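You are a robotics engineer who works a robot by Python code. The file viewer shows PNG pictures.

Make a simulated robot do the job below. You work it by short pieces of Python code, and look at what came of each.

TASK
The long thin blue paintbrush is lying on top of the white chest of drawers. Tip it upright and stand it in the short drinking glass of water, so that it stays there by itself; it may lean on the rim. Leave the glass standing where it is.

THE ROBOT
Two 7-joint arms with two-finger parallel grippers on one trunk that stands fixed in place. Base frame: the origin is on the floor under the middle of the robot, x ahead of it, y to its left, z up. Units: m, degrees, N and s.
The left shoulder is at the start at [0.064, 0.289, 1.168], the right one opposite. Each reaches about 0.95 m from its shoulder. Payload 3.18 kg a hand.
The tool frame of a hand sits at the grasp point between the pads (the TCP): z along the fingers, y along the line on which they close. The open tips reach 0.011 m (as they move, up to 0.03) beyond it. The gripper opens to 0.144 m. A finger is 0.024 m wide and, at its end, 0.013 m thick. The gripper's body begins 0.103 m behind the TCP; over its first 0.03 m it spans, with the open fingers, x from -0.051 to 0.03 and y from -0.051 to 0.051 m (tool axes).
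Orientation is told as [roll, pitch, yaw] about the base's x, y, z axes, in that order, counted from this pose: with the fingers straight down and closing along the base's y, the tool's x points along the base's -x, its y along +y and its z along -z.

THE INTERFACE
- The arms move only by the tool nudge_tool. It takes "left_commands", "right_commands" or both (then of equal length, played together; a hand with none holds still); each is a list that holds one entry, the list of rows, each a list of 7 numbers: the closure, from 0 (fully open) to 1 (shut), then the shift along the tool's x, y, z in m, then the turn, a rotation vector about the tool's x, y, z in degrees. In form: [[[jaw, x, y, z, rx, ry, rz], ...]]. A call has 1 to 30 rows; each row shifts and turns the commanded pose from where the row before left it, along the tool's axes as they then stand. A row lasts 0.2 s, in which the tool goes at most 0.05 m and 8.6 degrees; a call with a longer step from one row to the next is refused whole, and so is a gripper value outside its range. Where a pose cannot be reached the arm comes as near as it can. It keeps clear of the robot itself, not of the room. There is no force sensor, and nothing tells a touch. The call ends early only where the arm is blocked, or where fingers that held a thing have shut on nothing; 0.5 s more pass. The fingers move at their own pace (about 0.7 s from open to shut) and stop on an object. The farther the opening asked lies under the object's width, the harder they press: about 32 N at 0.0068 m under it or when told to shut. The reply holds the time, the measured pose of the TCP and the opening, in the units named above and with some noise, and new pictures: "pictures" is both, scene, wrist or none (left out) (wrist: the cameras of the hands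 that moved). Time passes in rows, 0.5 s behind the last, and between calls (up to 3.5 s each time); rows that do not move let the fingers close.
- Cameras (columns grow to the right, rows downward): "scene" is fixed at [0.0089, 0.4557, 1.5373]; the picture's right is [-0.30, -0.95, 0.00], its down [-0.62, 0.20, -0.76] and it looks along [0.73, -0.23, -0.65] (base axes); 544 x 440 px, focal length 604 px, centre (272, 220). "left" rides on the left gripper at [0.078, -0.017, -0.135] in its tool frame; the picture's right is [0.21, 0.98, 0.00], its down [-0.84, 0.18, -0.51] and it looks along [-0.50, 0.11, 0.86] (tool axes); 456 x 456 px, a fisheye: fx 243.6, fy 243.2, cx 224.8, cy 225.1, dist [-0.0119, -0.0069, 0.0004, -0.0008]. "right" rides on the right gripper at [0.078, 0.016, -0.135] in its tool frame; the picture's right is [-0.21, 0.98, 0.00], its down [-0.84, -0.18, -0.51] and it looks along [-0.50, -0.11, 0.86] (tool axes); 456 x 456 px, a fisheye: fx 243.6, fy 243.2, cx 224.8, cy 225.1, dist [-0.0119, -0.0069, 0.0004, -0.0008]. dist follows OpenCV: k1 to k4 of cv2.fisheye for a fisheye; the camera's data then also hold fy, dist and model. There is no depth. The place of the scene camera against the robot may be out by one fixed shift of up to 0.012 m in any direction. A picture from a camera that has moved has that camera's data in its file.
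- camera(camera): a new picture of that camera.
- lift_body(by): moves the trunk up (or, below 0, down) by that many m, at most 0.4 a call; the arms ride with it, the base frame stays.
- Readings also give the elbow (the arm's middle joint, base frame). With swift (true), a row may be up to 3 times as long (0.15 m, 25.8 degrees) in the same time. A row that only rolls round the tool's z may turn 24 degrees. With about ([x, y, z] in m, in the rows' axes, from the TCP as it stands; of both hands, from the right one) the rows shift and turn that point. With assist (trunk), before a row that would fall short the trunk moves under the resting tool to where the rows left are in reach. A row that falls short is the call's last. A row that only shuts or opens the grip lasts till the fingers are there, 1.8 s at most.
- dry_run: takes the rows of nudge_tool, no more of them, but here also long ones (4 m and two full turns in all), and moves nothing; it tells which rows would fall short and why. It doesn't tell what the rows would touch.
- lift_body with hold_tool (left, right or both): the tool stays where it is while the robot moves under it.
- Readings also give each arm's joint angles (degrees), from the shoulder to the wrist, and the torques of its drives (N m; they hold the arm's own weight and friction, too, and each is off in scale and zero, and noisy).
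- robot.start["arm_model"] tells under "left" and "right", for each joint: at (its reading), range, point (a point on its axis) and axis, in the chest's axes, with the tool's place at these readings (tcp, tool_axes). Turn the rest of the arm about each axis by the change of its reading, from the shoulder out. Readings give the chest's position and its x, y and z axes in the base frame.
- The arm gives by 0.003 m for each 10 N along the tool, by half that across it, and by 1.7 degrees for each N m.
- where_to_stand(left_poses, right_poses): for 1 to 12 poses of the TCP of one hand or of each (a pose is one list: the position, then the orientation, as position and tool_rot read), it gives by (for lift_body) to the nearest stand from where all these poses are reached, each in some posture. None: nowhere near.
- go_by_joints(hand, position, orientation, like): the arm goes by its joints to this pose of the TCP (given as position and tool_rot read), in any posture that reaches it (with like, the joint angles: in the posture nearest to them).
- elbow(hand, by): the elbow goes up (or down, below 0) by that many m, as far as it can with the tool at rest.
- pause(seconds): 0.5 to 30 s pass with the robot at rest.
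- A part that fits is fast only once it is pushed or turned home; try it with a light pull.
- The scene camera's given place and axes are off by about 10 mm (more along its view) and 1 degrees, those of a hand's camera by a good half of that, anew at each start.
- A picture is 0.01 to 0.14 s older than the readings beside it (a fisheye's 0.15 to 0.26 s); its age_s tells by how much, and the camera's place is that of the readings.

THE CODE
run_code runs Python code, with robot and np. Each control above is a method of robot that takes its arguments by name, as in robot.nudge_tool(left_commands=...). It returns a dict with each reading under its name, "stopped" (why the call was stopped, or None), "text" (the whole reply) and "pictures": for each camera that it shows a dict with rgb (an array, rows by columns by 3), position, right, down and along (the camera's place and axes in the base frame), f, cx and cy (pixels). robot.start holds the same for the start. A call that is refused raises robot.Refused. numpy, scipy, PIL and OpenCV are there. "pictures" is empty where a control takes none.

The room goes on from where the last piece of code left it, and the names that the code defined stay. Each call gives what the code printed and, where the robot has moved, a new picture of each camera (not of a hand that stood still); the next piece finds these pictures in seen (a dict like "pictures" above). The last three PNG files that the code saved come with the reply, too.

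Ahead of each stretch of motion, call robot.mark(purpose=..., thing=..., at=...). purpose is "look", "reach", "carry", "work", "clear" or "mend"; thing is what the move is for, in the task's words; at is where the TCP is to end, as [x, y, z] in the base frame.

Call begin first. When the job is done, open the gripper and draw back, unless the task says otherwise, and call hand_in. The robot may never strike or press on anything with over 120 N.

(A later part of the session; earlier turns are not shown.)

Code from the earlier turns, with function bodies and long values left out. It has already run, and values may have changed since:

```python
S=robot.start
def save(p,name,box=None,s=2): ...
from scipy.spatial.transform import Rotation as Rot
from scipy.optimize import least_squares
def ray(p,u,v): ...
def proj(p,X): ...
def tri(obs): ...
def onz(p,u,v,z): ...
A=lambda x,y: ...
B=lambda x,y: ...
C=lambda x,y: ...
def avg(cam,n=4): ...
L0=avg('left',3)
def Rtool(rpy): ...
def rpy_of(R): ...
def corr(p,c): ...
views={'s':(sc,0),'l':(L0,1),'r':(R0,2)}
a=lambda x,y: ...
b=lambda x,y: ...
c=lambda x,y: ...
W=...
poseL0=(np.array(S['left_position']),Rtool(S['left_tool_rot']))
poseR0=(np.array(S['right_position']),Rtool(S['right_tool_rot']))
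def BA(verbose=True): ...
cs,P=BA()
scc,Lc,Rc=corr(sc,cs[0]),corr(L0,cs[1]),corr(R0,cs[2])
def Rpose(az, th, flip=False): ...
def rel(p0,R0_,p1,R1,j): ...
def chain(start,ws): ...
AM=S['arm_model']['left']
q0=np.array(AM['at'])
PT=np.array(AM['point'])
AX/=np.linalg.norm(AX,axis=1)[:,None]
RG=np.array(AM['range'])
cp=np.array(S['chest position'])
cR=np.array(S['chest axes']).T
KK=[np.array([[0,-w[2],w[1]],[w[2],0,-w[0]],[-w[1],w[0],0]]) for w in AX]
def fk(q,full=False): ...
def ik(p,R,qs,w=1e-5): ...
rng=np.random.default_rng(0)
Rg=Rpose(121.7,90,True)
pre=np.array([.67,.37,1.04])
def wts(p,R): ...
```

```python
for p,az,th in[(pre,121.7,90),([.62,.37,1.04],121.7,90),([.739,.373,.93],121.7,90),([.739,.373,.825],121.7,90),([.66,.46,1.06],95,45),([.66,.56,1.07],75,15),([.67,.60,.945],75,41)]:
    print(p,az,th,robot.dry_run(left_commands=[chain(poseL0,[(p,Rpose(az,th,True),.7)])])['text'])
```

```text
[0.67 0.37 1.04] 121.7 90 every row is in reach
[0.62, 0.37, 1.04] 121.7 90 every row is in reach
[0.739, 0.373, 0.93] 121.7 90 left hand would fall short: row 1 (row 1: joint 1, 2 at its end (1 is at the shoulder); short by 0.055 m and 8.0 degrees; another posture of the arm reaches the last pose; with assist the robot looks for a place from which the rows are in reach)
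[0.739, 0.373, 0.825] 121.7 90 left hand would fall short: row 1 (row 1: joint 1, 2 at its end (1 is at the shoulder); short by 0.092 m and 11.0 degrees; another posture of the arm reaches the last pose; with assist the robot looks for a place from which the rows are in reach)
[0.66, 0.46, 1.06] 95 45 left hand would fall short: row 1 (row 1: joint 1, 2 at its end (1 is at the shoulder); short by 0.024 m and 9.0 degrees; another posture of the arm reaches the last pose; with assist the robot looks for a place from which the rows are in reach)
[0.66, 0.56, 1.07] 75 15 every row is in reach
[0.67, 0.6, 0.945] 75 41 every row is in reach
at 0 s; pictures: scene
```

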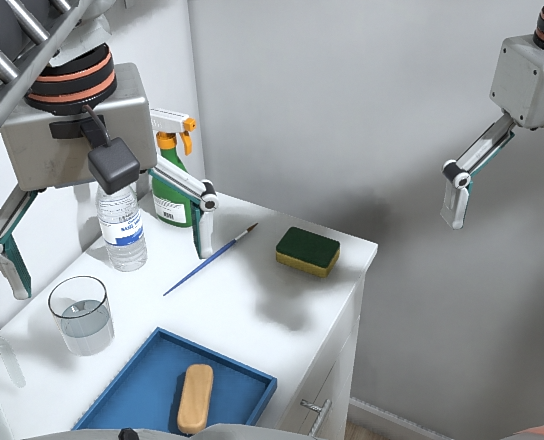

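```python
pre=np.array([.67,.36,1.05])
qp,e=ik(pre,Rg,np.array([100,45,-105,70,135,-100,-15.]))
robot.mark(purpose='reach',thing='blue paintbrush',at=[.739,.373,.83])
try:
    r=robot.go_by_joints(hand='left',position=list(map(float,pre)),orientation=[0,0,-58.3],like=list(map(float,qp.round(1))))
    print(r['text'])
except robot.Refused as ex: print('refused',ex)
```

```text
time_s: 3.2
left_position: [0.4359, 0.5879, 1.1129]
left_tool_rot: [-16.0, -15.7, 7.8]
left_opening: 0.1443
left_joint angles: [34.3, 109.7, -19.2, 99.6, 151.8, -97.4, 38.2]
left_joint torques: [6.52, 14.98, 9.16, -4.44, 0.55, 0.5, 0.06]
left_elbow: [0.0295, 0.6356, 1.2806]
right_position: [0.4097, 0.0798, 1.1355]
right_tool_rot: [0.0, 0.1, 0.0]
right_opening: 0.1435
right_joint angles: [128.6, -0.6, -93.0, 86.9, -89.6, 108.0, -128.4]
right_joint torques: [14.85, 6.35, 9.45, -7.8, -0.06, 0.0, -0.01]
right_elbow: [0.3646, -0.2508, 1.3758]
trunk travel left (down, up): [-0.25, 0.12]
chest position: [0.0424, 0.0001, 1.17]
chest axes: [[0.9978, 0.0001, -0.0663], [0.0, 1.0, 0.0006], [0.0663, -0.0006, 0.9978]]
stopped (left hand): the arm was blocked; the commanded pose is now the measured one
at 3 s; pictures: scene, left
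```

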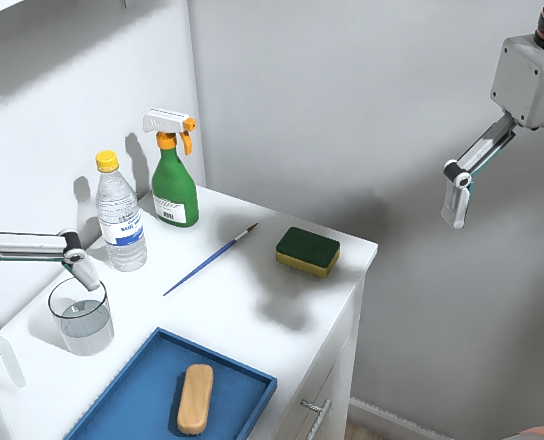

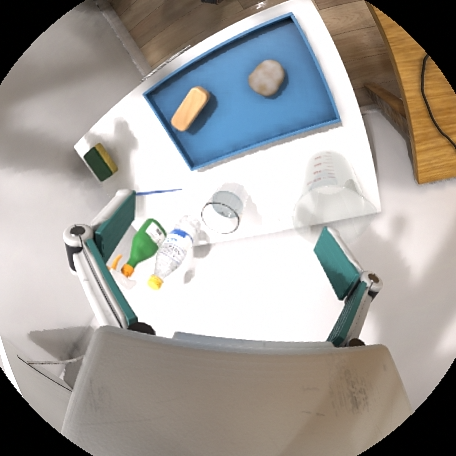

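```python
r1=r
sc1=avg('scene',3);L1=avg('left',3);R1=avg('right',2)
save(sc1,'a.png',(0,0,272,200),4);save(L1,'b.png',(0,250,200,456),5);save(R1,'c.png',None,2.4)
```

```text
at 3 s; pictures: a.png, b.png, c.png
```

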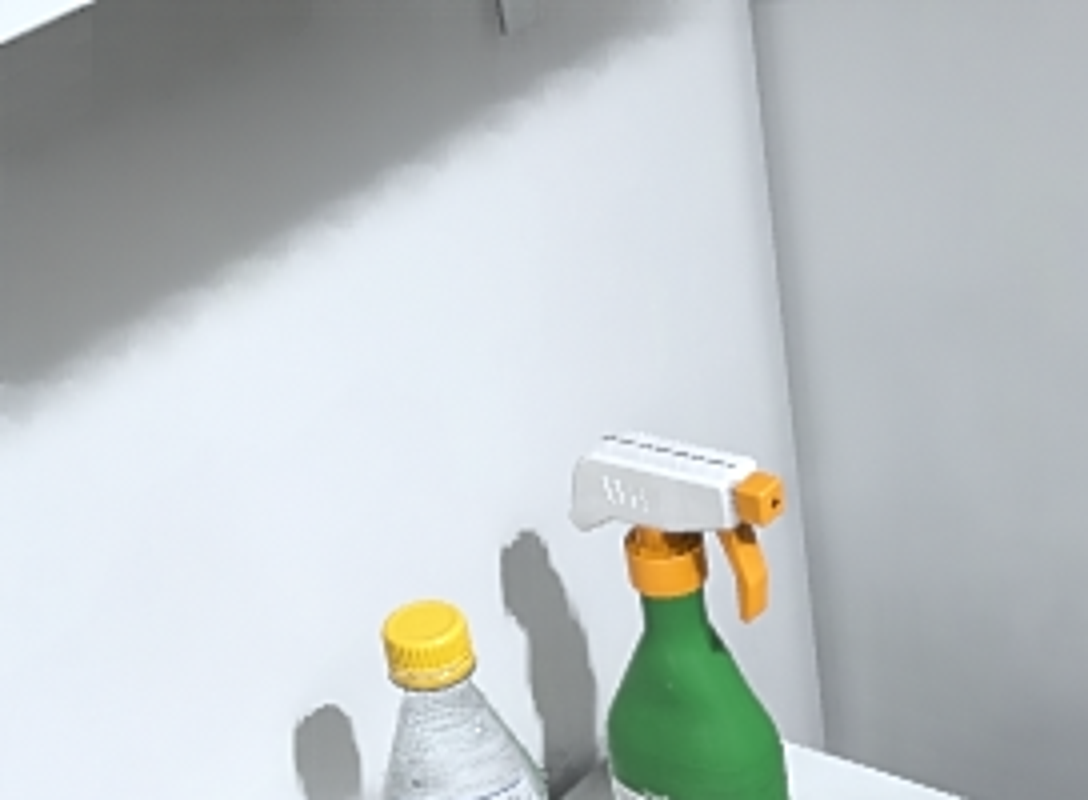

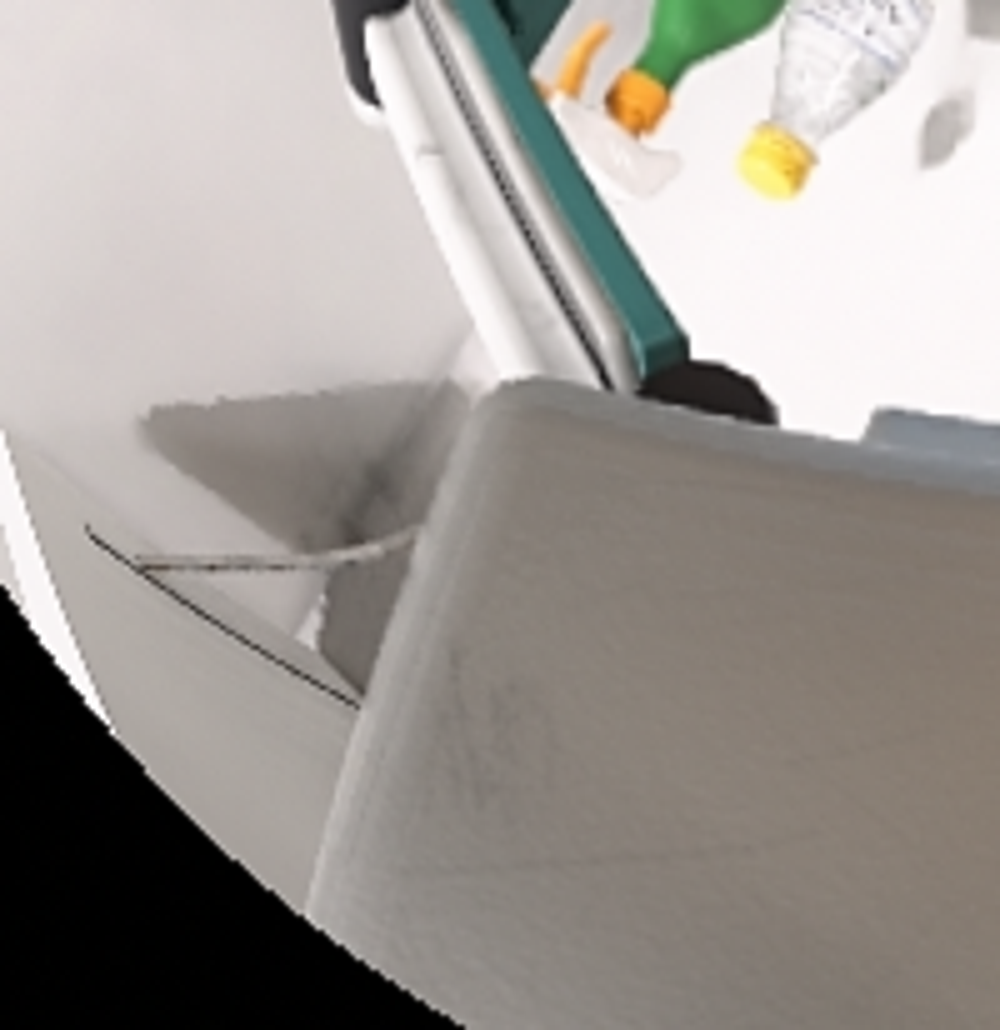

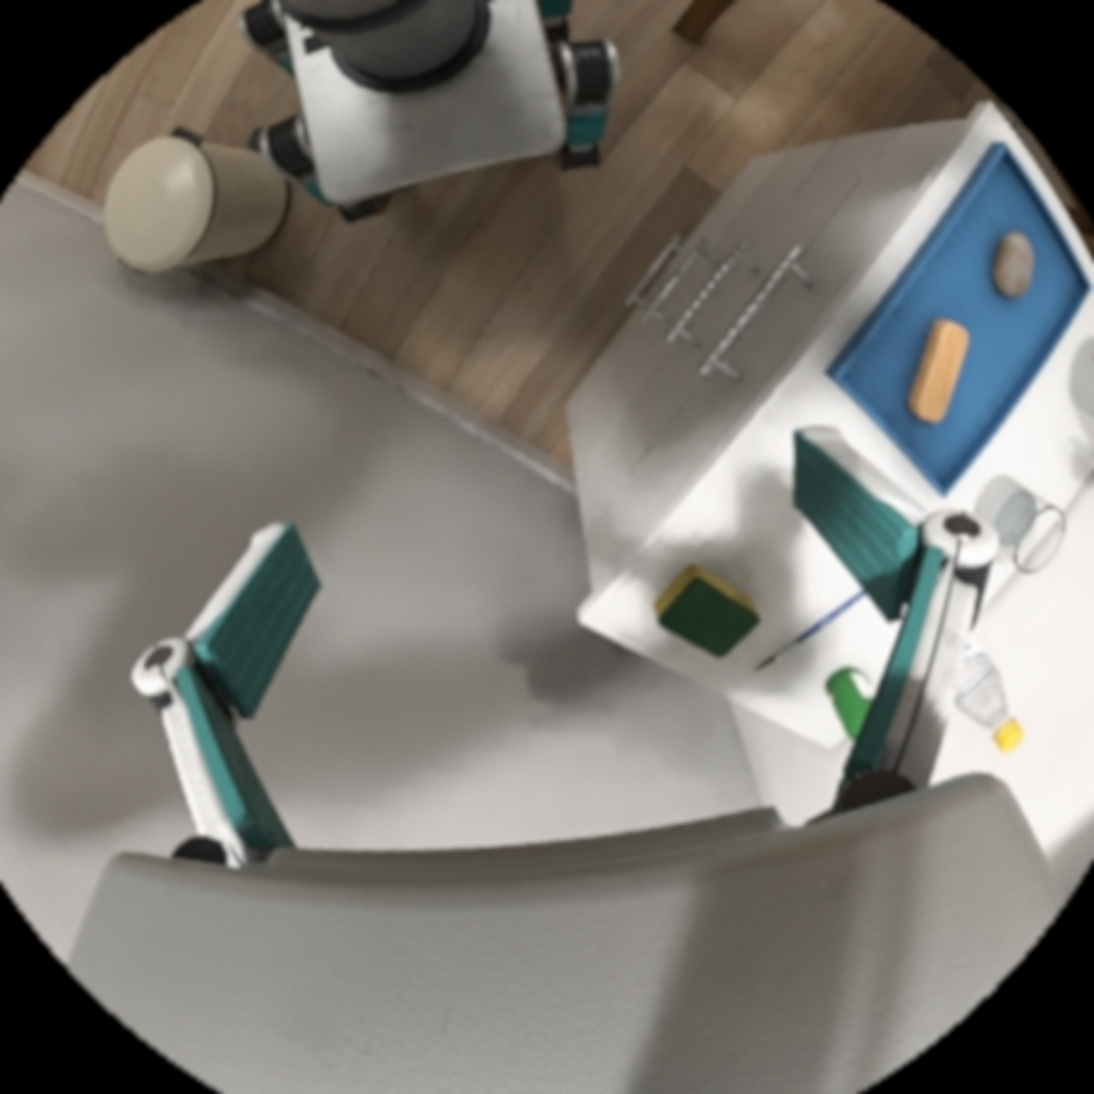

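```python
sc1c=corr(sc1,cs[0]);L1c=corr(L1,cs[1])
e_=P['ch2']-P['ch1'];e_/=np.linalg.norm(e_); nW=np.array([e_[1],-e_[0],0]); print('n',nW,'back edge n',nW@[.7098,.6849,0],'front',nW@P['ch1'])
def nz(p,u,v):
    o,d=ray(p,u,v); return np.array([o@nW,o[2]]),np.array([d@nW,d[2]]),o,d
for s_ in[(0,10.7),(23,0)]:
  for l_ in[(.5,335.5),(22.5,396.5)]:
    o1,d1,_,_=nz(sc1c,*s_);o2,d2,O,D=nz(L1c,*l_); t=np.linalg.solve(np.c_[d1,-d2],o2-o1); print('shelf edge n,z',(o1+t[0]*d1).round(3),(O+t[1]*D).round(3))
o,d=ray(sc1c,128,8); print('bracket foot',o+d*(0.995-o@nW)/(d@nW))
o,d=ray(Lc,430,325); print('bracket foot2',o+d*(0.995-o@nW)/(d@nW))
q1=np.array(r1['left_joint angles']);p,R,pp=fk(q1,True);print(p,pp.round(3),(pp@nW).round(3))
print('glass n',nW@P['rim'],'grasp n',nW@[.739,.373,0])
print('nozzle',tri([(sc1c,775/4,502/4),(L1c,538/5-.5,250+92/5-.5)]),'cap',tri([(sc1c,428/4,640/4),(L1c,775/5-.5,250+163/5-.5)]))
print((q1-q0)/(qp-q0),qp)
save(L1,'a.png',None,2.6);save(L0,'b.png',None,2.6)
```

```text
n [0.71225481 0.701921   0.        ] back edge n 0.986304153150208 front 0.5432270590727591
shelf edge n,z [0.76  1.336] [0.915 0.155 1.336]
shelf edge n,z [0.759 1.337] [0.64  0.431 1.337]
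shelf edge n,z [0.76  1.336] [0.915 0.155 1.336]
shelf edge n,z [0.759 1.337] [0.64  0.431 1.337]
bracket foot [1.00604867 0.39667854 1.14562279]
bracket foot2 [0.55062997 0.858802   1.14862708]
[0.43636088 0.58855573 1.11243502] [[0.063 0.216 1.168]
 [0.063 0.289 1.168]
 [0.045 0.391 1.2  ]
 [0.031 0.635 1.281]
 [0.137 0.659 1.308]
 [0.362 0.648 1.345]
 [0.379 0.635 1.294]] [0.196 0.248 0.306 0.468 0.56  0.713 0.716]
glass n 0.8573458249026099 grasp n 0.7881728338026227
nozzle (array([0.8624, 0.3352, 1.0017]), [0.0015, 0.0015]) cap (array([0.8004, 0.4772, 1.0054]), [0.0009, 0.0009])
[ 0.2800331   0.22093744  0.23951613  0.12657686  0.65289958 -0.69837467  0.25566456] [ 115.95516457   36.14413484 -109.18188285   64.6152857   145.57993948 -113.18300595    4.74830015]
at 3 s; pictures: a.png, b.png
```

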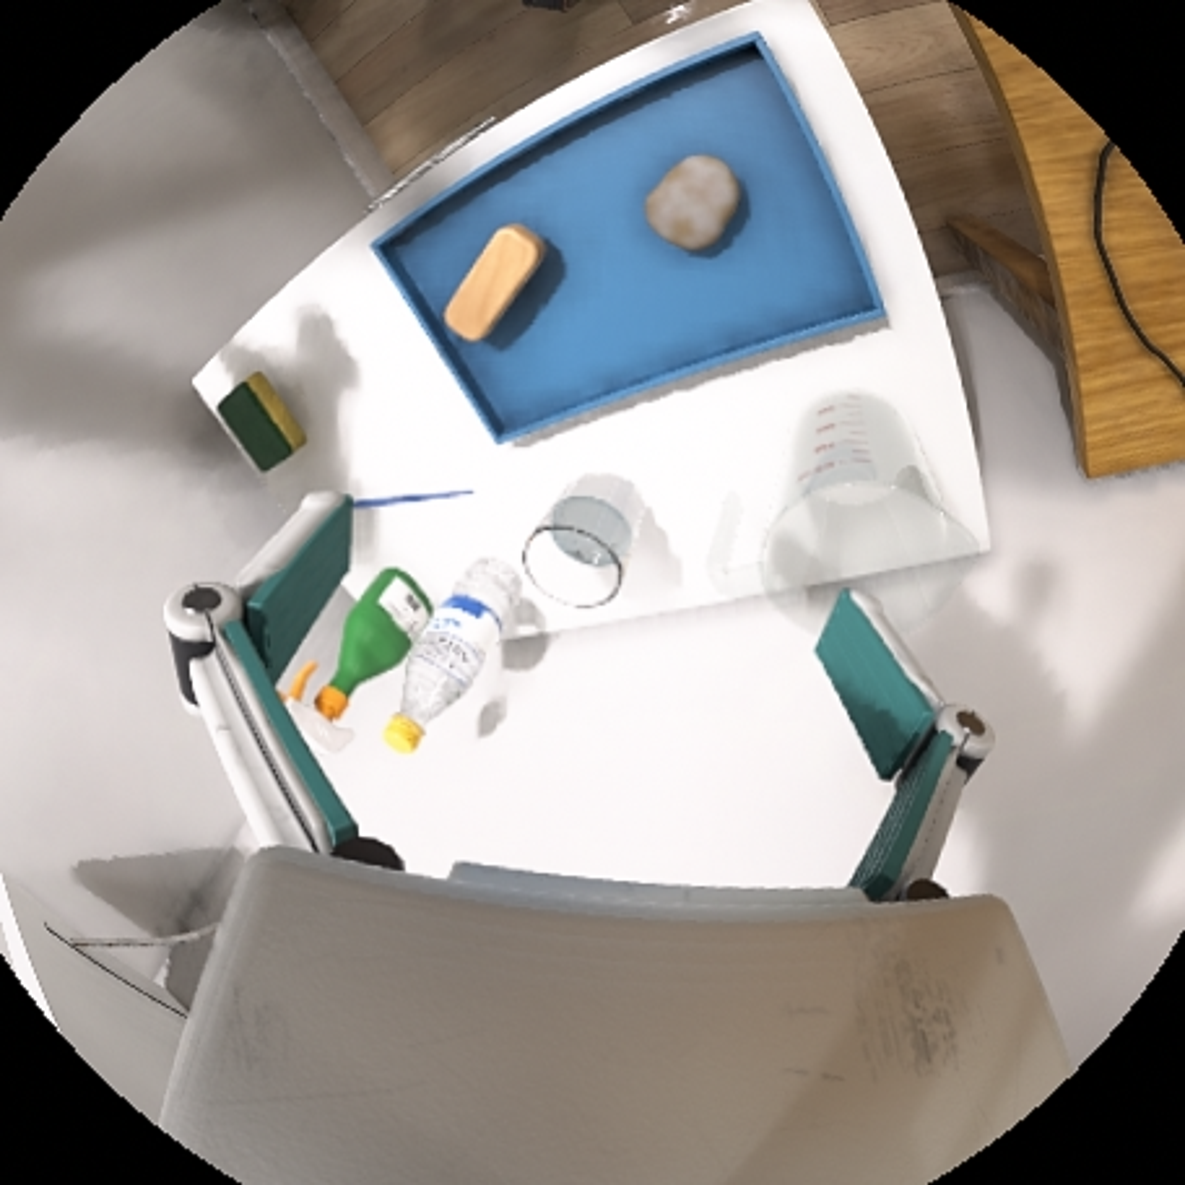

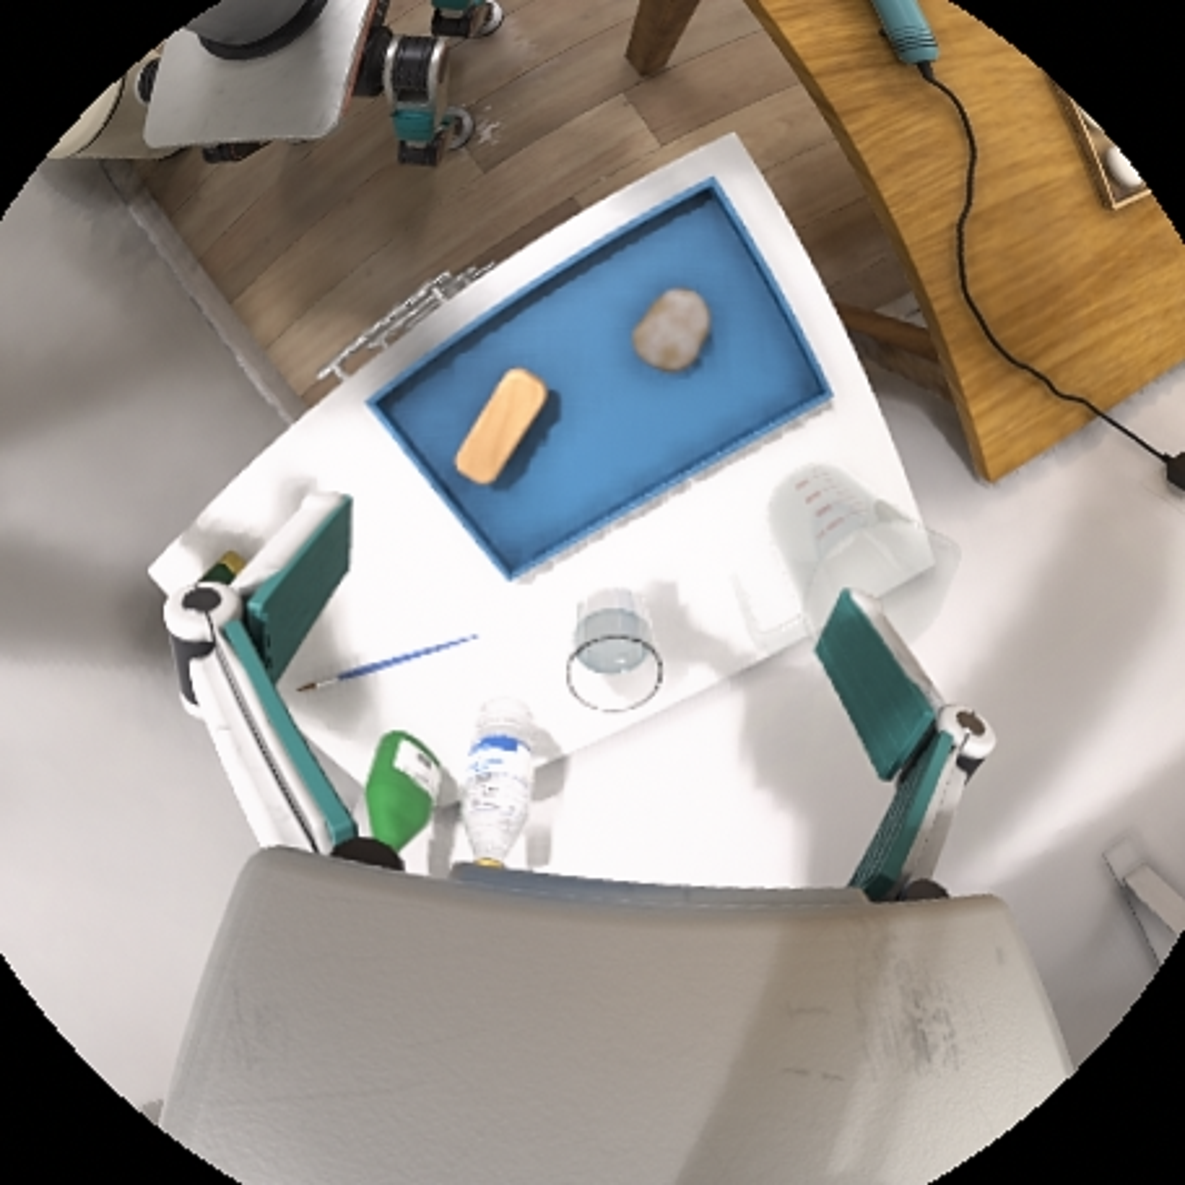

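```python
ZT=0.80
CYL={'glass':(.656,.5555,.041,.888),'bottle':(.801,.477,.034,1.015),'spray':(.875,.368,.05,1.025),'jug':(.505,.72,.075,.96),'jughandle':(.565,.657,.025,.95),'sponge':(.708,.189,.056,.832),'soap':(.4865,.4295,.05,.84)}
def hand_pts(p,R,op):
    h=op/2; ext=.011 if op>.12 else .03
    L=[[x,s*y,z] for x in(-.012,.012) for s in(-1,1) for y,z in[(h,ext),(h+.013,ext),(h+.025,ext-.06)]]
    L+=[[x,y,z] for x in(-.051,0,.03) for y in(-.055,0,.055) for z in(-.103,-.135,-.17)]
    L+=[[.085+i*.02,-.017+j*.02,-.145+k*.022] for i in(-1,1) for j in(-1,1) for k in(-1,1)]
    return p+np.array(L)@R.T
def clear(q,op):
    p,R,pp=fk(q,True); H=hand_pts(p,R,op); arm=np.array([pp[3]+(pp[5]-pp[3])*s for s in np.linspace(0,1,6)]+[pp[6]])
    X=np.r_[H,arm]; rad=np.r_[np.zeros(len(H)),.06,.06,.06,.055,.05,.047,.04]; o={}
    for k,(x,y,r_,z) in CYL.items():
        o[k]=(np.hypot(np.maximum(np.hypot(X[:,0]-x,X[:,1]-y)-r_,0),np.maximum(X[:,2]-z,0))-rad).min()
    o['shelf']=(np.hypot(np.maximum(.76-X@nW,0),np.maximum(1.336-X[:,2],0))-rad).min()
    o['wall']=(.986-X@nW-rad).min(); o['top']=(X[:,2]-rad).min()-ZT
    o['rhand']=(np.linalg.norm(X[:,None]-hand_pts(*poseR0,.144)[None],axis=2).min(1)-rad).min()
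    return o
def minclear(qs,op):
    cl=[clear(q,op) for q in qs]; return {k:round(float(min(c_[k] for c_ in cl)),3) for k in cl[0]}
from scipy.spatial.transform import Slerp
def line(q,p0,R0_,p1,R1_,n=8):
    sl=Slerp([0,1],Rot.from_matrix([R0_,R1_]));qs=[]
    for s in np.linspace(0,1,n+1)[1:]:
        q,e=ik(p0+(np.array(p1)-p0)*s,sl(s).as_matrix(),q);qs.append(q)
        if e>.002: print('  ik short',s,round(e,3))
    return qs
cur=(np.array(r1['left_position']),Rtool(r1['left_tool_rot']))
for back in([.43,.48,1.06],[.41,.48,1.04],[.44,.46,1.04]):
    qs=line(q1,*cur,back,cur[1]); print(back,qs[-1].round(0),[round(float(clear(q,.144)['shelf']),3) for q in qs])
    for pre in([.66,.35,.97],[.68,.35,.95],[.62,.35,.97]):
        qp,e=ik(np.array(pre),Rg,np.array([105,40,-108,65,130,-100,-10.]))
        path=[qs[-1]+(qp-qs[-1])*s for s in np.linspace(0,1,21)]
        print('   ',pre,qp.round(0),'minz',round(min(fk(q)[0][2] for q in path),3),minclear(path,.144))
```

```text
[0.43, 0.48, 1.06] [ 35. 109. -21. 120. 140. -83.  50.] [0.011, 0.021, 0.031, 0.042, 0.054, 0.065, 0.076, 0.088]
    [0.66, 0.35, 0.97] [ 110.   39. -110.   72.  137. -102.    4.] minz 0.924 {'glass': 0.063, 'bottle': 0.058, 'spray': 0.078, 'jug': 0.074, 'jughandle': 0.082, 'sponge': 0.15, 'soap': 0.064, 'shelf': 0.073, 'wall': 0.173, 'top': 0.081, 'rhand': 0.207}
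    [0.68, 0.35, 0.95] [ 107.   36. -109.   66.  136. -101.    1.] minz 0.904 {'glass': 0.043, 'bottle': 0.046, 'spray': 0.059, 'jug': 0.066, 'jughandle': 0.071, 'sponge': 0.127, 'soap': 0.059, 'shelf': 0.072, 'wall': 0.159, 'top': 0.062, 'rhand': 0.202}
    [0.62, 0.35, 0.97] [ 113.   44. -111.   84.  136. -101.    9.] minz 0.936 {'glass': 0.089, 'bottle': 0.09, 'spray': 0.118, 'jug': 0.085, 'jughandle': 0.098, 'sponge': 0.166, 'soap': 0.064, 'shelf': 0.077, 'wall': 0.201, 'top': 0.095, 'rhand': 0.192}
[0.41, 0.48, 1.04] [ 41. 112. -31. 124. 138. -78.  47.] [0.013, 0.025, 0.038, 0.052, 0.066, 0.08, 0.094, 0.109]
    [0.66, 0.35, 0.97] [ 110.   39. -110.   72.  137. -102.    4.] minz 0.921 {'glass': 0.063, 'bottle': 0.058, 'spray': 0.078, 'jug': 0.074, 'jughandle': 0.086, 'sponge': 0.151, 'soap': 0.057, 'shelf': 0.076, 'wall': 0.173, 'top': 0.079, 'rhand': 0.207}
    [0.68, 0.35, 0.95] [ 107.   36. -109.   66.  136. -101.    1.] minz 0.902 {'glass': 0.043, 'bottle': 0.046, 'spray': 0.059, 'jug': 0.066, 'jughandle': 0.076, 'sponge': 0.128, 'soap': 0.053, 'shelf': 0.091, 'wall': 0.159, 'top': 0.061, 'rhand': 0.202}
    [0.62, 0.35, 0.97] [ 113.   44. -111.   84.  136. -101.    9.] minz 0.932 {'glass': 0.088, 'bottle': 0.09, 'spray': 0.118, 'jug': 0.085, 'jughandle': 0.103, 'sponge': 0.169, 'soap': 0.057, 'shelf': 0.089, 'wall': 0.201, 'top': 0.092, 'rhand': 0.195}
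[0.44, 0.46, 1.04] [ 30. 105. -17. 122. 135. -82.  55.] [0.012, 0.023, 0.035, 0.048, 0.061, 0.075, 0.088, 0.102]
    [0.66, 0.35, 0.97] [ 110.   39. -110.   72.  137. -102.    4.] minz 0.917 {'glass': 0.066, 'bottle': 0.058, 'spray': 0.078, 'jug': 0.084, 'jughandle': 0.092, 'sponge': 0.146, 'soap': 0.054, 'shelf': 0.076, 'wall': 0.173, 'top': 0.074, 'rhand': 0.207}
    [0.68, 0.35, 0.95] [ 107.   36. -109.   66.  136. -101.    1.] minz 0.897 {'glass': 0.047, 'bottle': 0.046, 'spray': 0.059, 'jug': 0.077, 'jughandle': 0.083, 'sponge': 0.122, 'soap': 0.048, 'shelf': 0.089, 'wall': 0.159, 'top': 0.055, 'rhand': 0.202}
    [0.62, 0.35, 0.97] [ 113.   44. -111.   84.  136. -101.    9.] minz 0.931 {'glass': 0.09, 'bottle': 0.09, 'spray': 0.118, 'jug': 0.094, 'jughandle': 0.107, 'sponge': 0.16, 'soap': 0.057, 'shelf': 0.089, 'wall': 0.201, 'top': 0.09, 'rhand': 0.189}
at 3 s; pictures: none, as the robot has not moved
```

```python
from scipy.interpolate import CubicSpline, PchipInterpolator
from scipy.spatial.transform import RotationSpline
def pose_of(r): return (np.array(r['left_position']),Rtool(r['left_tool_rot']))
def path(start,ws,v=.035,w=6.5,n=None):
    ps=np.array([start[0]]+[np.array(x[0],float) for x in ws]); Rs=Rot.from_matrix([start[1]]+[x[1] for x in ws])
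    d=[max(np.linalg.norm(ps[i+1]-ps[i])/v,np.degrees((Rs[i].inv()*Rs[i+1]).magnitude())/w,1e-3) for i in range(len(ws))]
    t=np.r_[0,np.cumsum(d)]; n=n or int(np.ceil(t[-1]))+2
    wt=np.ones(n)
    if n>=4: wt[0]=wt[-1]=.35; wt[1]=wt[-2]=.75
    s=np.cumsum(wt)/wt.sum()*t[-1]; s[-1]=t[-1]
    f=PchipInterpolator(t,ps); g=RotationSpline(t,Rs)
    return [(f(x),g(x).as_matrix()) for x in s]
def rows_of(start,pl,j):
    js=j if hasattr(j,'__len__') else [j]*len(pl)
    return chain(start,[(p,R,k) for (p,R),k in zip(pl,js)])
def run(pl,j):
    global cur,last
    last=robot.nudge_tool(left_commands=[rows_of(cur,pl,j)])
    m=pose_of(last); cur=pl[-1]
    print('off',(m[0]-cur[0]).round(4),round(np.degrees(Rot.from_matrix(m[1].T@cur[1]).magnitude()),2))
    if last['stopped']: cur=m
    print('\n'.join(l for l in last['text'].split('\n') if not l.startswith('right')))
    return last
robot.mark(purpose='mend',thing='draw the wrist away from the wall shelf',at=[.42,.47,1.05])
r=run(path(cur,[([.42,.47,1.05],Rtool([-12,-12,-8]))],v=.03),0)
```

```text
off [ 0.0015 -0.0013  0.0007] 0.14
time_s: 5.1
left_position: [0.4215, 0.4687, 1.0507]
left_tool_rot: [-12.0, -11.9, -8.1]
left_opening: 0.1443
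left_joint angles: [24.0, 104.2, -9.0, 118.2, 144.0, -94.7, 43.8]
left_joint torques: [8.26, 14.04, 10.72, -3.77, 0.38, 0.32, 0.06]
left_elbow: [0.0619, 0.6422, 1.2622]
left joints allow a turn about the tool's z of: [230.0, -160.0]
trunk travel left (down, up): [-0.25, 0.12]
chest position: [0.0427, 0.0001, 1.1709]
chest axes: [[0.9979, 0.0, -0.0654], [0.0, 1.0, 0.0], [0.0654, 0.0, 0.9979]]
at 5 s; pictures: scene, left
```

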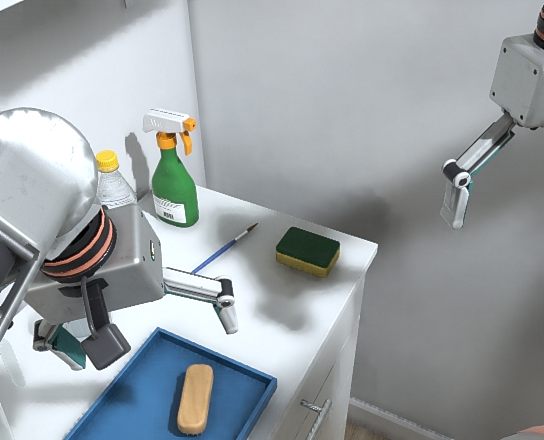

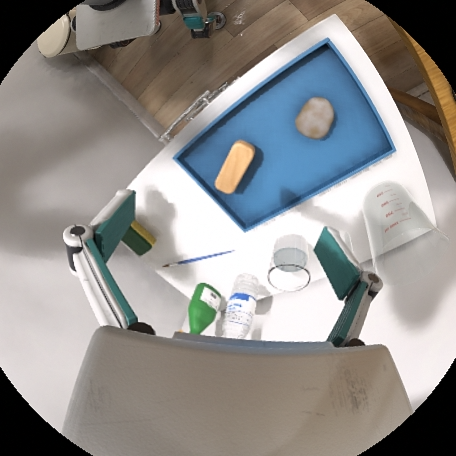

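```python
L2=avg('left',3); sc2=avg('scene',2); pose2=pose_of(r)
q2=np.array(r['left_joint angles'])
for pre in([.64,.35,.98],[.63,.35,.97],[.66,.35,.97],[.60,.35,.98]):
  for seed in([105,40,-108,65,130,-100,-10.],[95,45,-90,65,120,-105,-10.]):
    qp,e=ik(np.array(pre),Rg,np.array(seed))
    pth=[q2+(qp-q2)*s for s in np.linspace(0,1,21)]
    print(pre,qp.round(0),'minz',round(min(fk(q)[0][2] for q in pth),3),minclear(pth,.144))
```

```text
[0.64, 0.35, 0.98] [ 113.   42. -111.   78.  137. -103.    7.] minz 0.931 {'glass': 0.081, 'bottle': 0.075, 'spray': 0.098, 'jug': 0.084, 'jughandle': 0.096, 'sponge': 0.155, 'soap': 0.058, 'shelf': 0.071, 'wall': 0.187, 'top': 0.087, 'rhand': 0.196}
[0.64, 0.35, 0.98] [ 104.   43.  -96.   78.  134. -112.   13.] minz 0.938 {'glass': 0.072, 'bottle': 0.075, 'spray': 0.098, 'jug': 0.075, 'jughandle': 0.086, 'sponge': 0.173, 'soap': 0.073, 'shelf': 0.069, 'wall': 0.187, 'top': 0.098, 'rhand': 0.207}
[0.63, 0.35, 0.97] [ 112.   43. -111.   81.  136. -101.    8.] minz 0.929 {'glass': 0.085, 'bottle': 0.081, 'spray': 0.108, 'jug': 0.085, 'jughandle': 0.099, 'sponge': 0.154, 'soap': 0.056, 'shelf': 0.073, 'wall': 0.194, 'top': 0.086, 'rhand': 0.193}
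[0.63, 0.35, 0.97] [ 103.   45.  -97.   81.  133. -111.   14.] minz 0.934 {'glass': 0.076, 'bottle': 0.081, 'spray': 0.108, 'jug': 0.077, 'jughandle': 0.089, 'sponge': 0.172, 'soap': 0.07, 'shelf': 0.071, 'wall': 0.194, 'top': 0.096, 'rhand': 0.205}
[0.66, 0.35, 0.97] [ 110.   39. -110.   72.  137. -102.    4.] minz 0.918 {'glass': 0.066, 'bottle': 0.058, 'spray': 0.078, 'jug': 0.077, 'jughandle': 0.088, 'sponge': 0.147, 'soap': 0.053, 'shelf': 0.07, 'wall': 0.173, 'top': 0.074, 'rhand': 0.207}
[0.66, 0.35, 0.97] [ 102.   40.  -95.   72.  132. -112.   10.] minz 0.925 {'glass': 0.059, 'bottle': 0.058, 'spray': 0.078, 'jug': 0.068, 'jughandle': 0.076, 'sponge': 0.156, 'soap': 0.07, 'shelf': 0.068, 'wall': 0.173, 'top': 0.086, 'rhand': 0.207}
[0.6, 0.35, 0.98] [ 115.   47. -112.   89.  136. -102.   12.] minz 0.944 {'glass': 0.105, 'bottle': 0.108, 'spray': 0.138, 'jug': 0.094, 'jughandle': 0.11, 'sponge': 0.169, 'soap': 0.064, 'shelf': 0.075, 'wall': 0.216, 'top': 0.102, 'rhand': 0.173}
[0.6, 0.35, 0.98] [ 106.   49.  -98.   89.  134. -112.   18.] minz 0.948 {'glass': 0.094, 'bottle': 0.108, 'spray': 0.138, 'jug': 0.087, 'jughandle': 0.102, 'sponge': 0.185, 'soap': 0.075, 'shelf': 0.073, 'wall': 0.216, 'top': 0.11, 'rhand': 0.183}
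at 5 s; pictures: none, as the robot has not moved
```

```python
pre=np.array([.63,.35,.97]);qp,e=ik(pre,Rg,np.array([95,45,-90,65,120,-105,-10.]))
robot.mark(purpose='reach',thing='blue paintbrush',at=[.739,.373,.83])
try:
    r=robot.go_by_joints(hand='left',position=list(map(float,pre)),orientation=[0,0,-58.3],like=list(map(float,qp.round(1))))
    print(r['text']); cur=pose_of(r) if r['stopped'] else (pre,Rg)
except robot.Refused as ex: print('refused',ex)
```

```text
time_s: 8.8
left_position: [0.6296, 0.3505, 0.9716]
left_tool_rot: [0.0, -0.2, -58.1]
left_opening: 0.1443
left_joint angles: [102.6, 45.1, -95.3, 81.5, 132.6, -111.9, 14.5]
left_joint torques: [24.49, -2.42, 10.23, -0.98, -0.03, 0.05, 0.12]
left_elbow: [0.3413, 0.5256, 1.2077]
right_position: [0.4102, 0.0803, 1.1354]
right_tool_rot: [0.0, 0.1, 0.0]
right_opening: 0.1437
right_joint angles: [128.7, -0.6, -93.0, 86.8, -89.6, 108.1, -128.5]
right_joint torques: [14.46, 6.63, 10.04, -7.45, -0.06, -0.11, 0.01]
right_elbow: [0.3635, -0.2549, 1.3726]
trunk travel left (down, up): [-0.25, 0.12]
chest position: [0.0444, 0.0004, 1.1694]
chest axes: [[0.9977, 0.0, -0.0672], [0.0, 1.0, 0.0], [0.0672, 0.0, 0.9977]]
at 9 s; pictures: scene, left
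```

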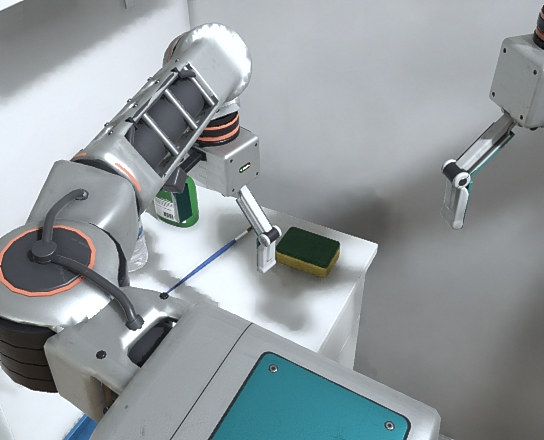

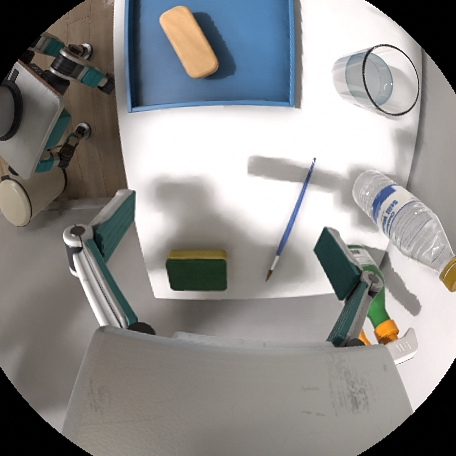

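```python
L3=avg('left',4); sc3=avg('scene',2); pose3=pose_of(r)
save(L3,'a.png',(110,30,430,310),4);save(L2,'b.png',(140,20,420,310),4);save(L1,'c.png',(60,0,360,250),4)
```

```text
at 9 s; pictures: a.png, b.png, c.png
```

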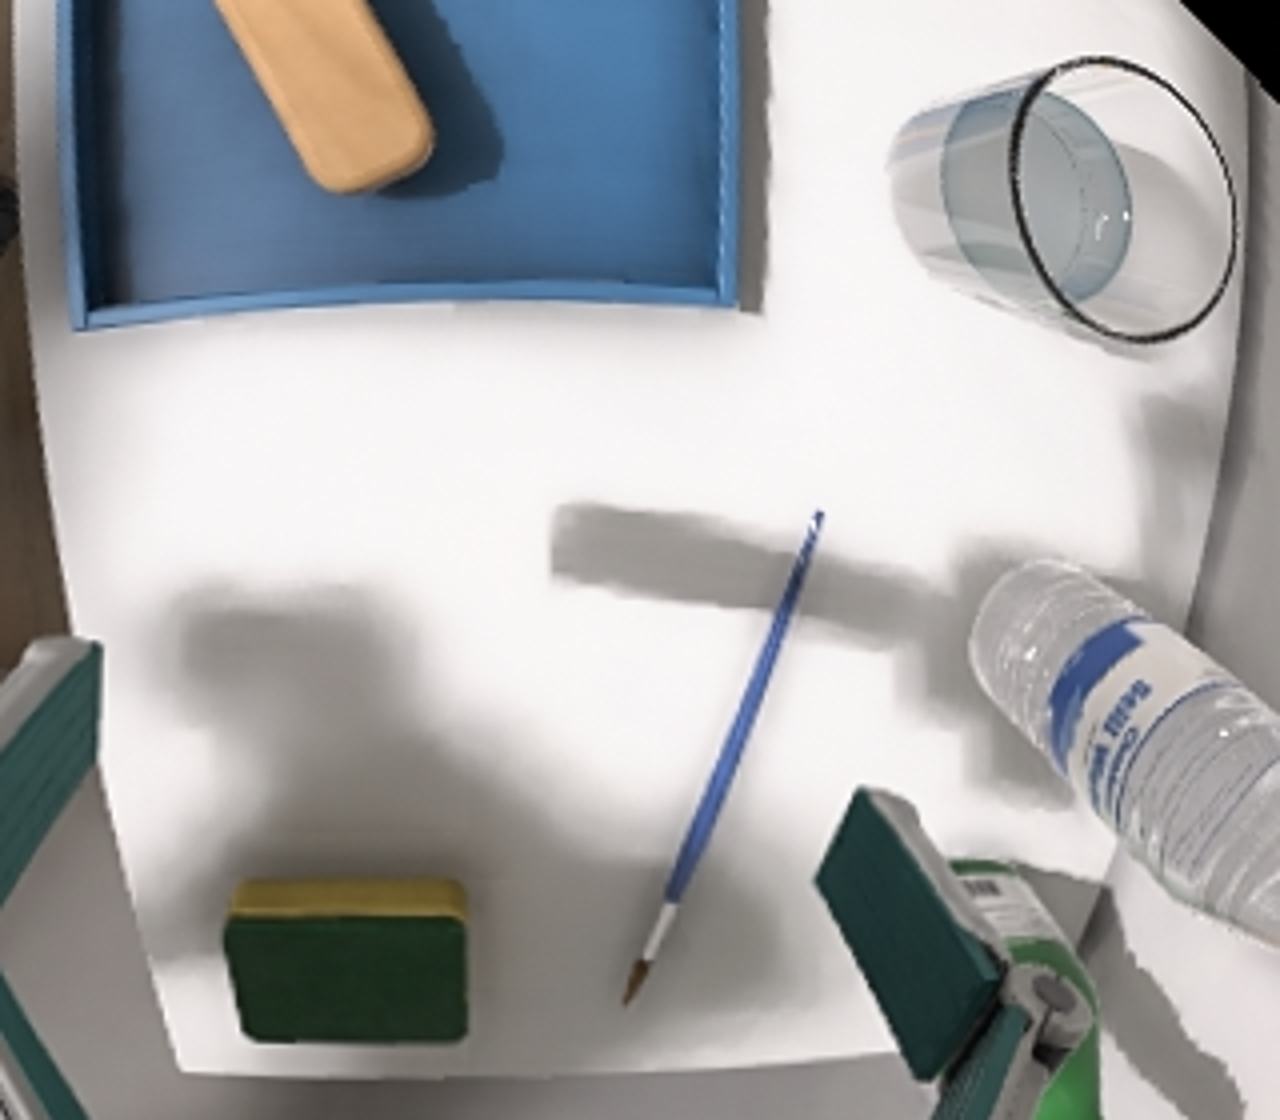

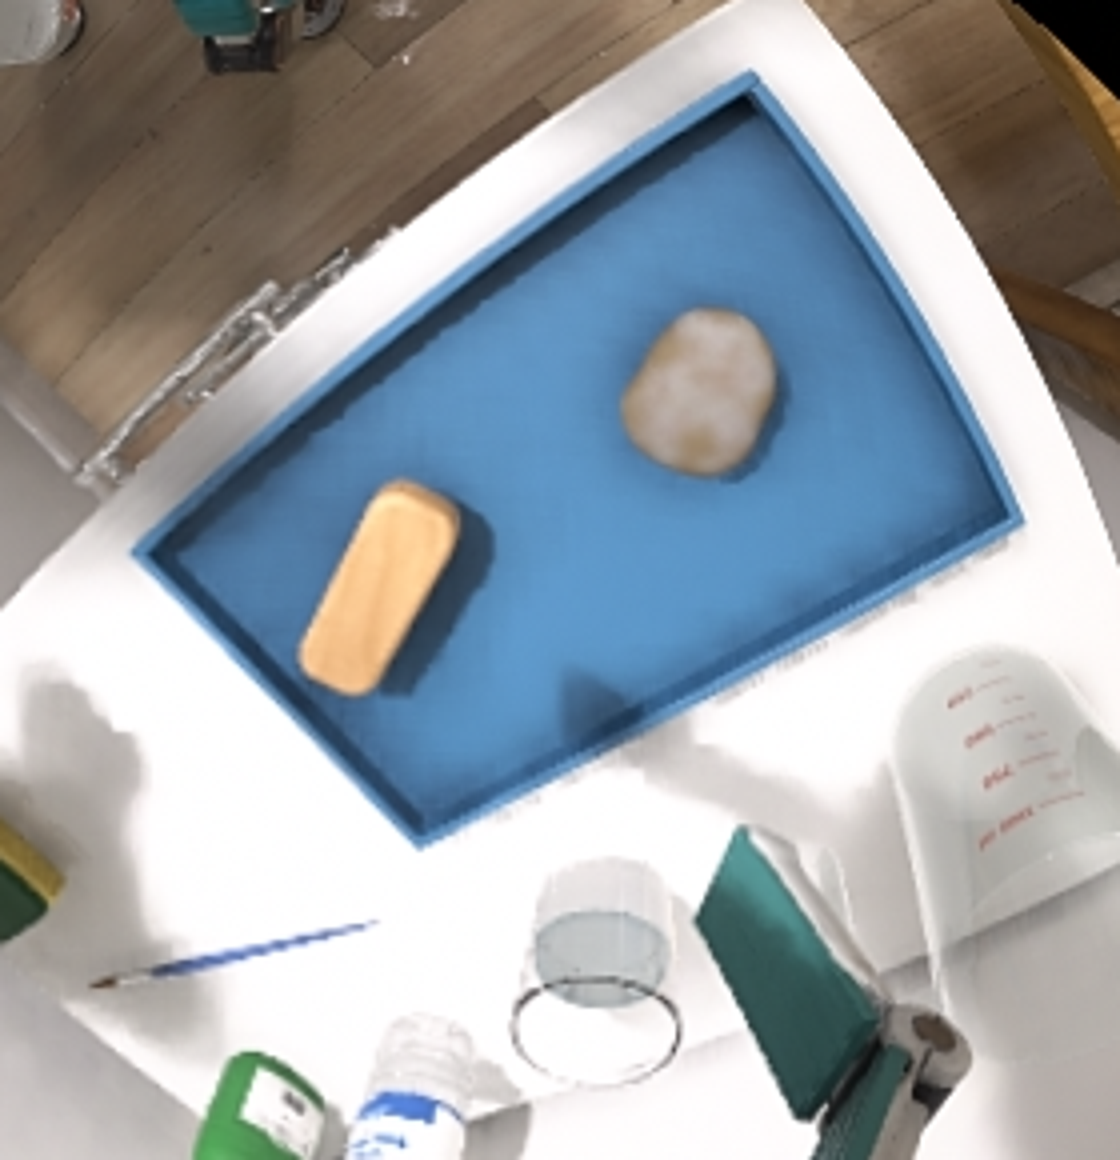

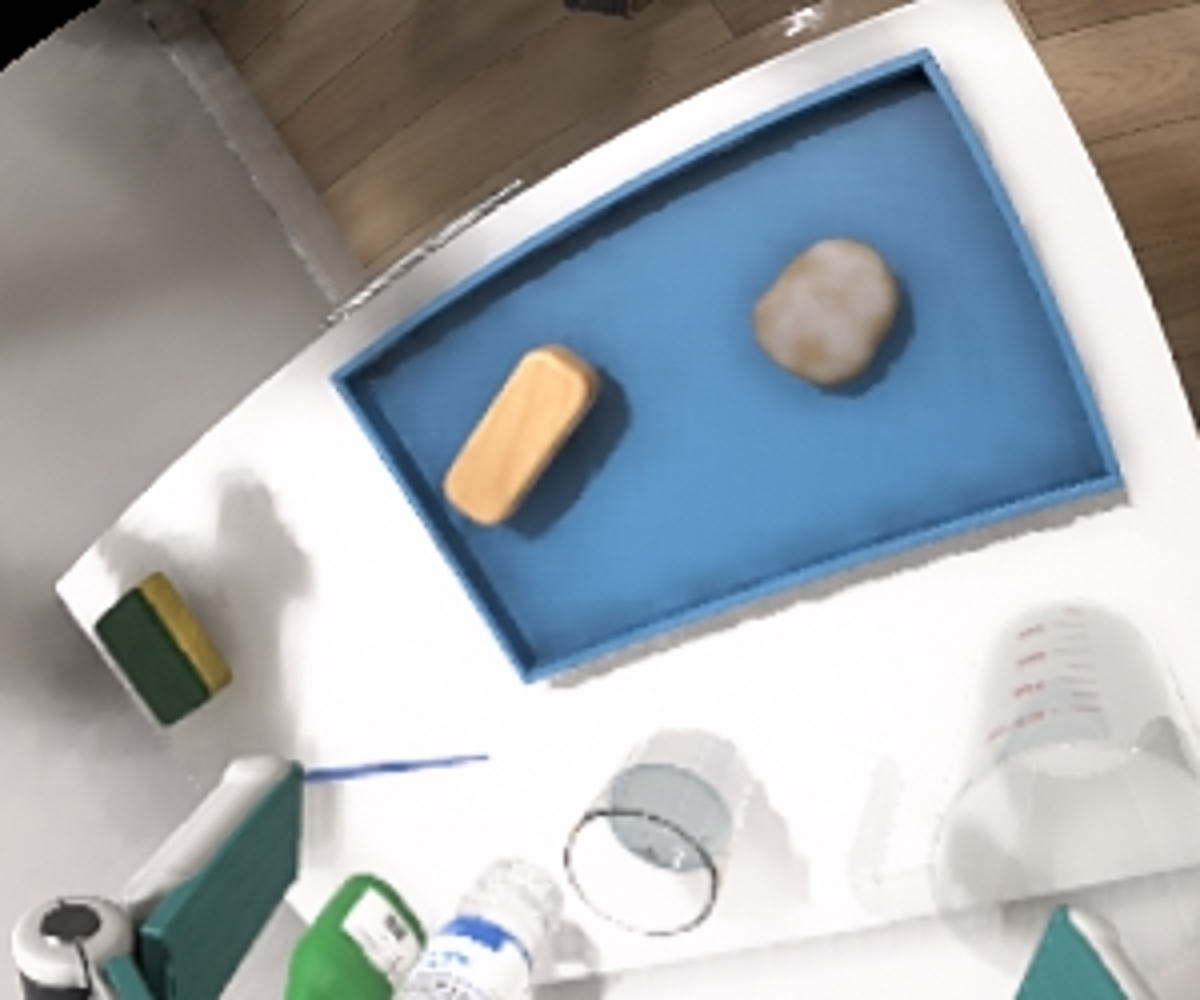

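```python
views.update({'l1':(L1,1),'l2':(L2,1),'l3':(L3,1)})
mk=lambda k,x0,y0,s:(lambda x,y:(k,x0+x/s-.5,y0+y/s-.5))
d3=mk('l3',110,30,4);d2=mk('l2',140,20,4);d1=mk('l1',60,0,4)
W['tip']+=[d3(623,1009),d2(88,987)]
W['end']+=[d3(821,510),d2(379,921),d1(490,757)]
W['ferr']+=[d3(671,902),d2(154,972)]
W['tray1']+=[d3(738,307),d2(420,851),d1(527,685)]
W['tray2']=W['tray2'][:2]+[d3(73,332),d2(131,552),d1(330,378)]
W['tray3']+=[d2(752,73),d1(928,47)]
W['tray4']+=[d2(1025,522),d1(1123,486)]
W['ch1']+=[d3(180,1071),d1(54,587)]
W['rim']+=[d3(1125,200),d2(596,1031),d1(641,872)]
W['water']+=[d3(1037,198),d2(602,958),d1(670,817)]
del W['soap'],W['stone']
cs,P=BA()
V={k:corr(p,cs[i]) for k,(p,i) in views.items()}
dB=P['tip']-P['end'];print(np.linalg.norm(dB),np.degrees(np.arctan2(dB[1],dB[0])))
# brush width profile
from scipy.ndimage import map_coordinates
u=dB/np.linalg.norm(dB); nn=np.cross(u,[0,0,1])
im=V['l3']['rgb'].astype(float)
for s in np.arange(.02,.17,.015):
    ts=np.linspace(-.012,.012,97); px=np.array([proj(V['l3'],P['end']+u*s+nn*t) for t in ts])
    red=map_coordinates(im[...,0],px.T[::-1],order=1); bg=(red[:8].mean()+red[-8:].mean())/2; m=red<(bg+red.min())/2
    print(round(s,3),'w',round(m.sum()*.00025,4),'c',round(ts[m].mean(),4))
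```

```text
tip l2 [2.2 0.5]
end l2 [1.8 0.7]
ferr l2 [1.8 0.8]
tray1 l3 [-1.2  0.3]
tray1 l2 [ 2.1 -0.3]
tray2 l [-0.4 -1.1]
tray2 l2 [1.2 0.4]
tray3 r [ 1.3 -0.3]
tray3 l1 [-0.2  2.1]
tray4 l1 [-0.5  1.7]
ch1 r [1.1 1.8]
ch1 l1 [ 0.5 -1.1]
rim l2 [ 2.2 -0.1]
water l2 [ 1.8 -0.1]
t -1 1 s [-0.2  1.7]
cost 58.47805699390214
[[-0.0155  0.0046  0.0199]
 [-0.0062 -0.0048 -0.0117]
 [-0.0023  0.0021  0.0052]] [[ 0.04 -0.33  0.5 ]
 [-0.66  0.46  0.12]
 [-0.59  0.52 -0.2 ]] [ 0.0114  0.0726  0.0099  0.0128  0.0864 -0.0499]
tip [0.8269 0.2445 0.808 ] [0.0026 0.0015 0.003 ]
end [0.7074 0.439  0.8051] [0.0017 0.001  0.0025]
ferr [0.7954 0.2961 0.8073] [0.0025 0.0013 0.0031]
tray1 [0.6315 0.4588 0.822 ] [0.0012 0.001  0.0017]
tray2 [0.491  0.3184 0.822 ] [0.0008 0.0008 0.0017]
tray3 [0.2681 0.5419 0.822 ] [0.0012 0.001  0.0018]
tray4 [0.4072 0.6812 0.822 ] [0.0014 0.0015 0.0018]
ch1 [0.7124 0.0609 0.8023] [0.0016 0.0018 0.0024]
ch2 [0.2239 0.5515 0.8022] [0.0015 0.0016 0.0024]
rim [0.6598 0.5569 0.8912] [0.0012 0.001  0.0018]
water [0.66   0.5568 0.8449] [0.0012 0.001  0.002 ]
0.22839328882978477 -58.42550463480164
0.02 w 0.0055 c -0.0009
0.035 w 0.0055 c -0.0006
0.05 w 0.006 c -0.0006
0.065 w 0.0068 c -0.0007
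0.08 w 0.0072 c -0.0007
0.095 w 0.0082 c -0.0008
0.11 w 0.009 c -0.0006
0.125 w 0.0092 c -0.0005
0.14 w 0.0102 c -0.0005
0.155 w 0.0085 c -0.0004
0.17 w 0.0055 c 0.0059
at 9 s; pictures: none, as the robot has not moved
```

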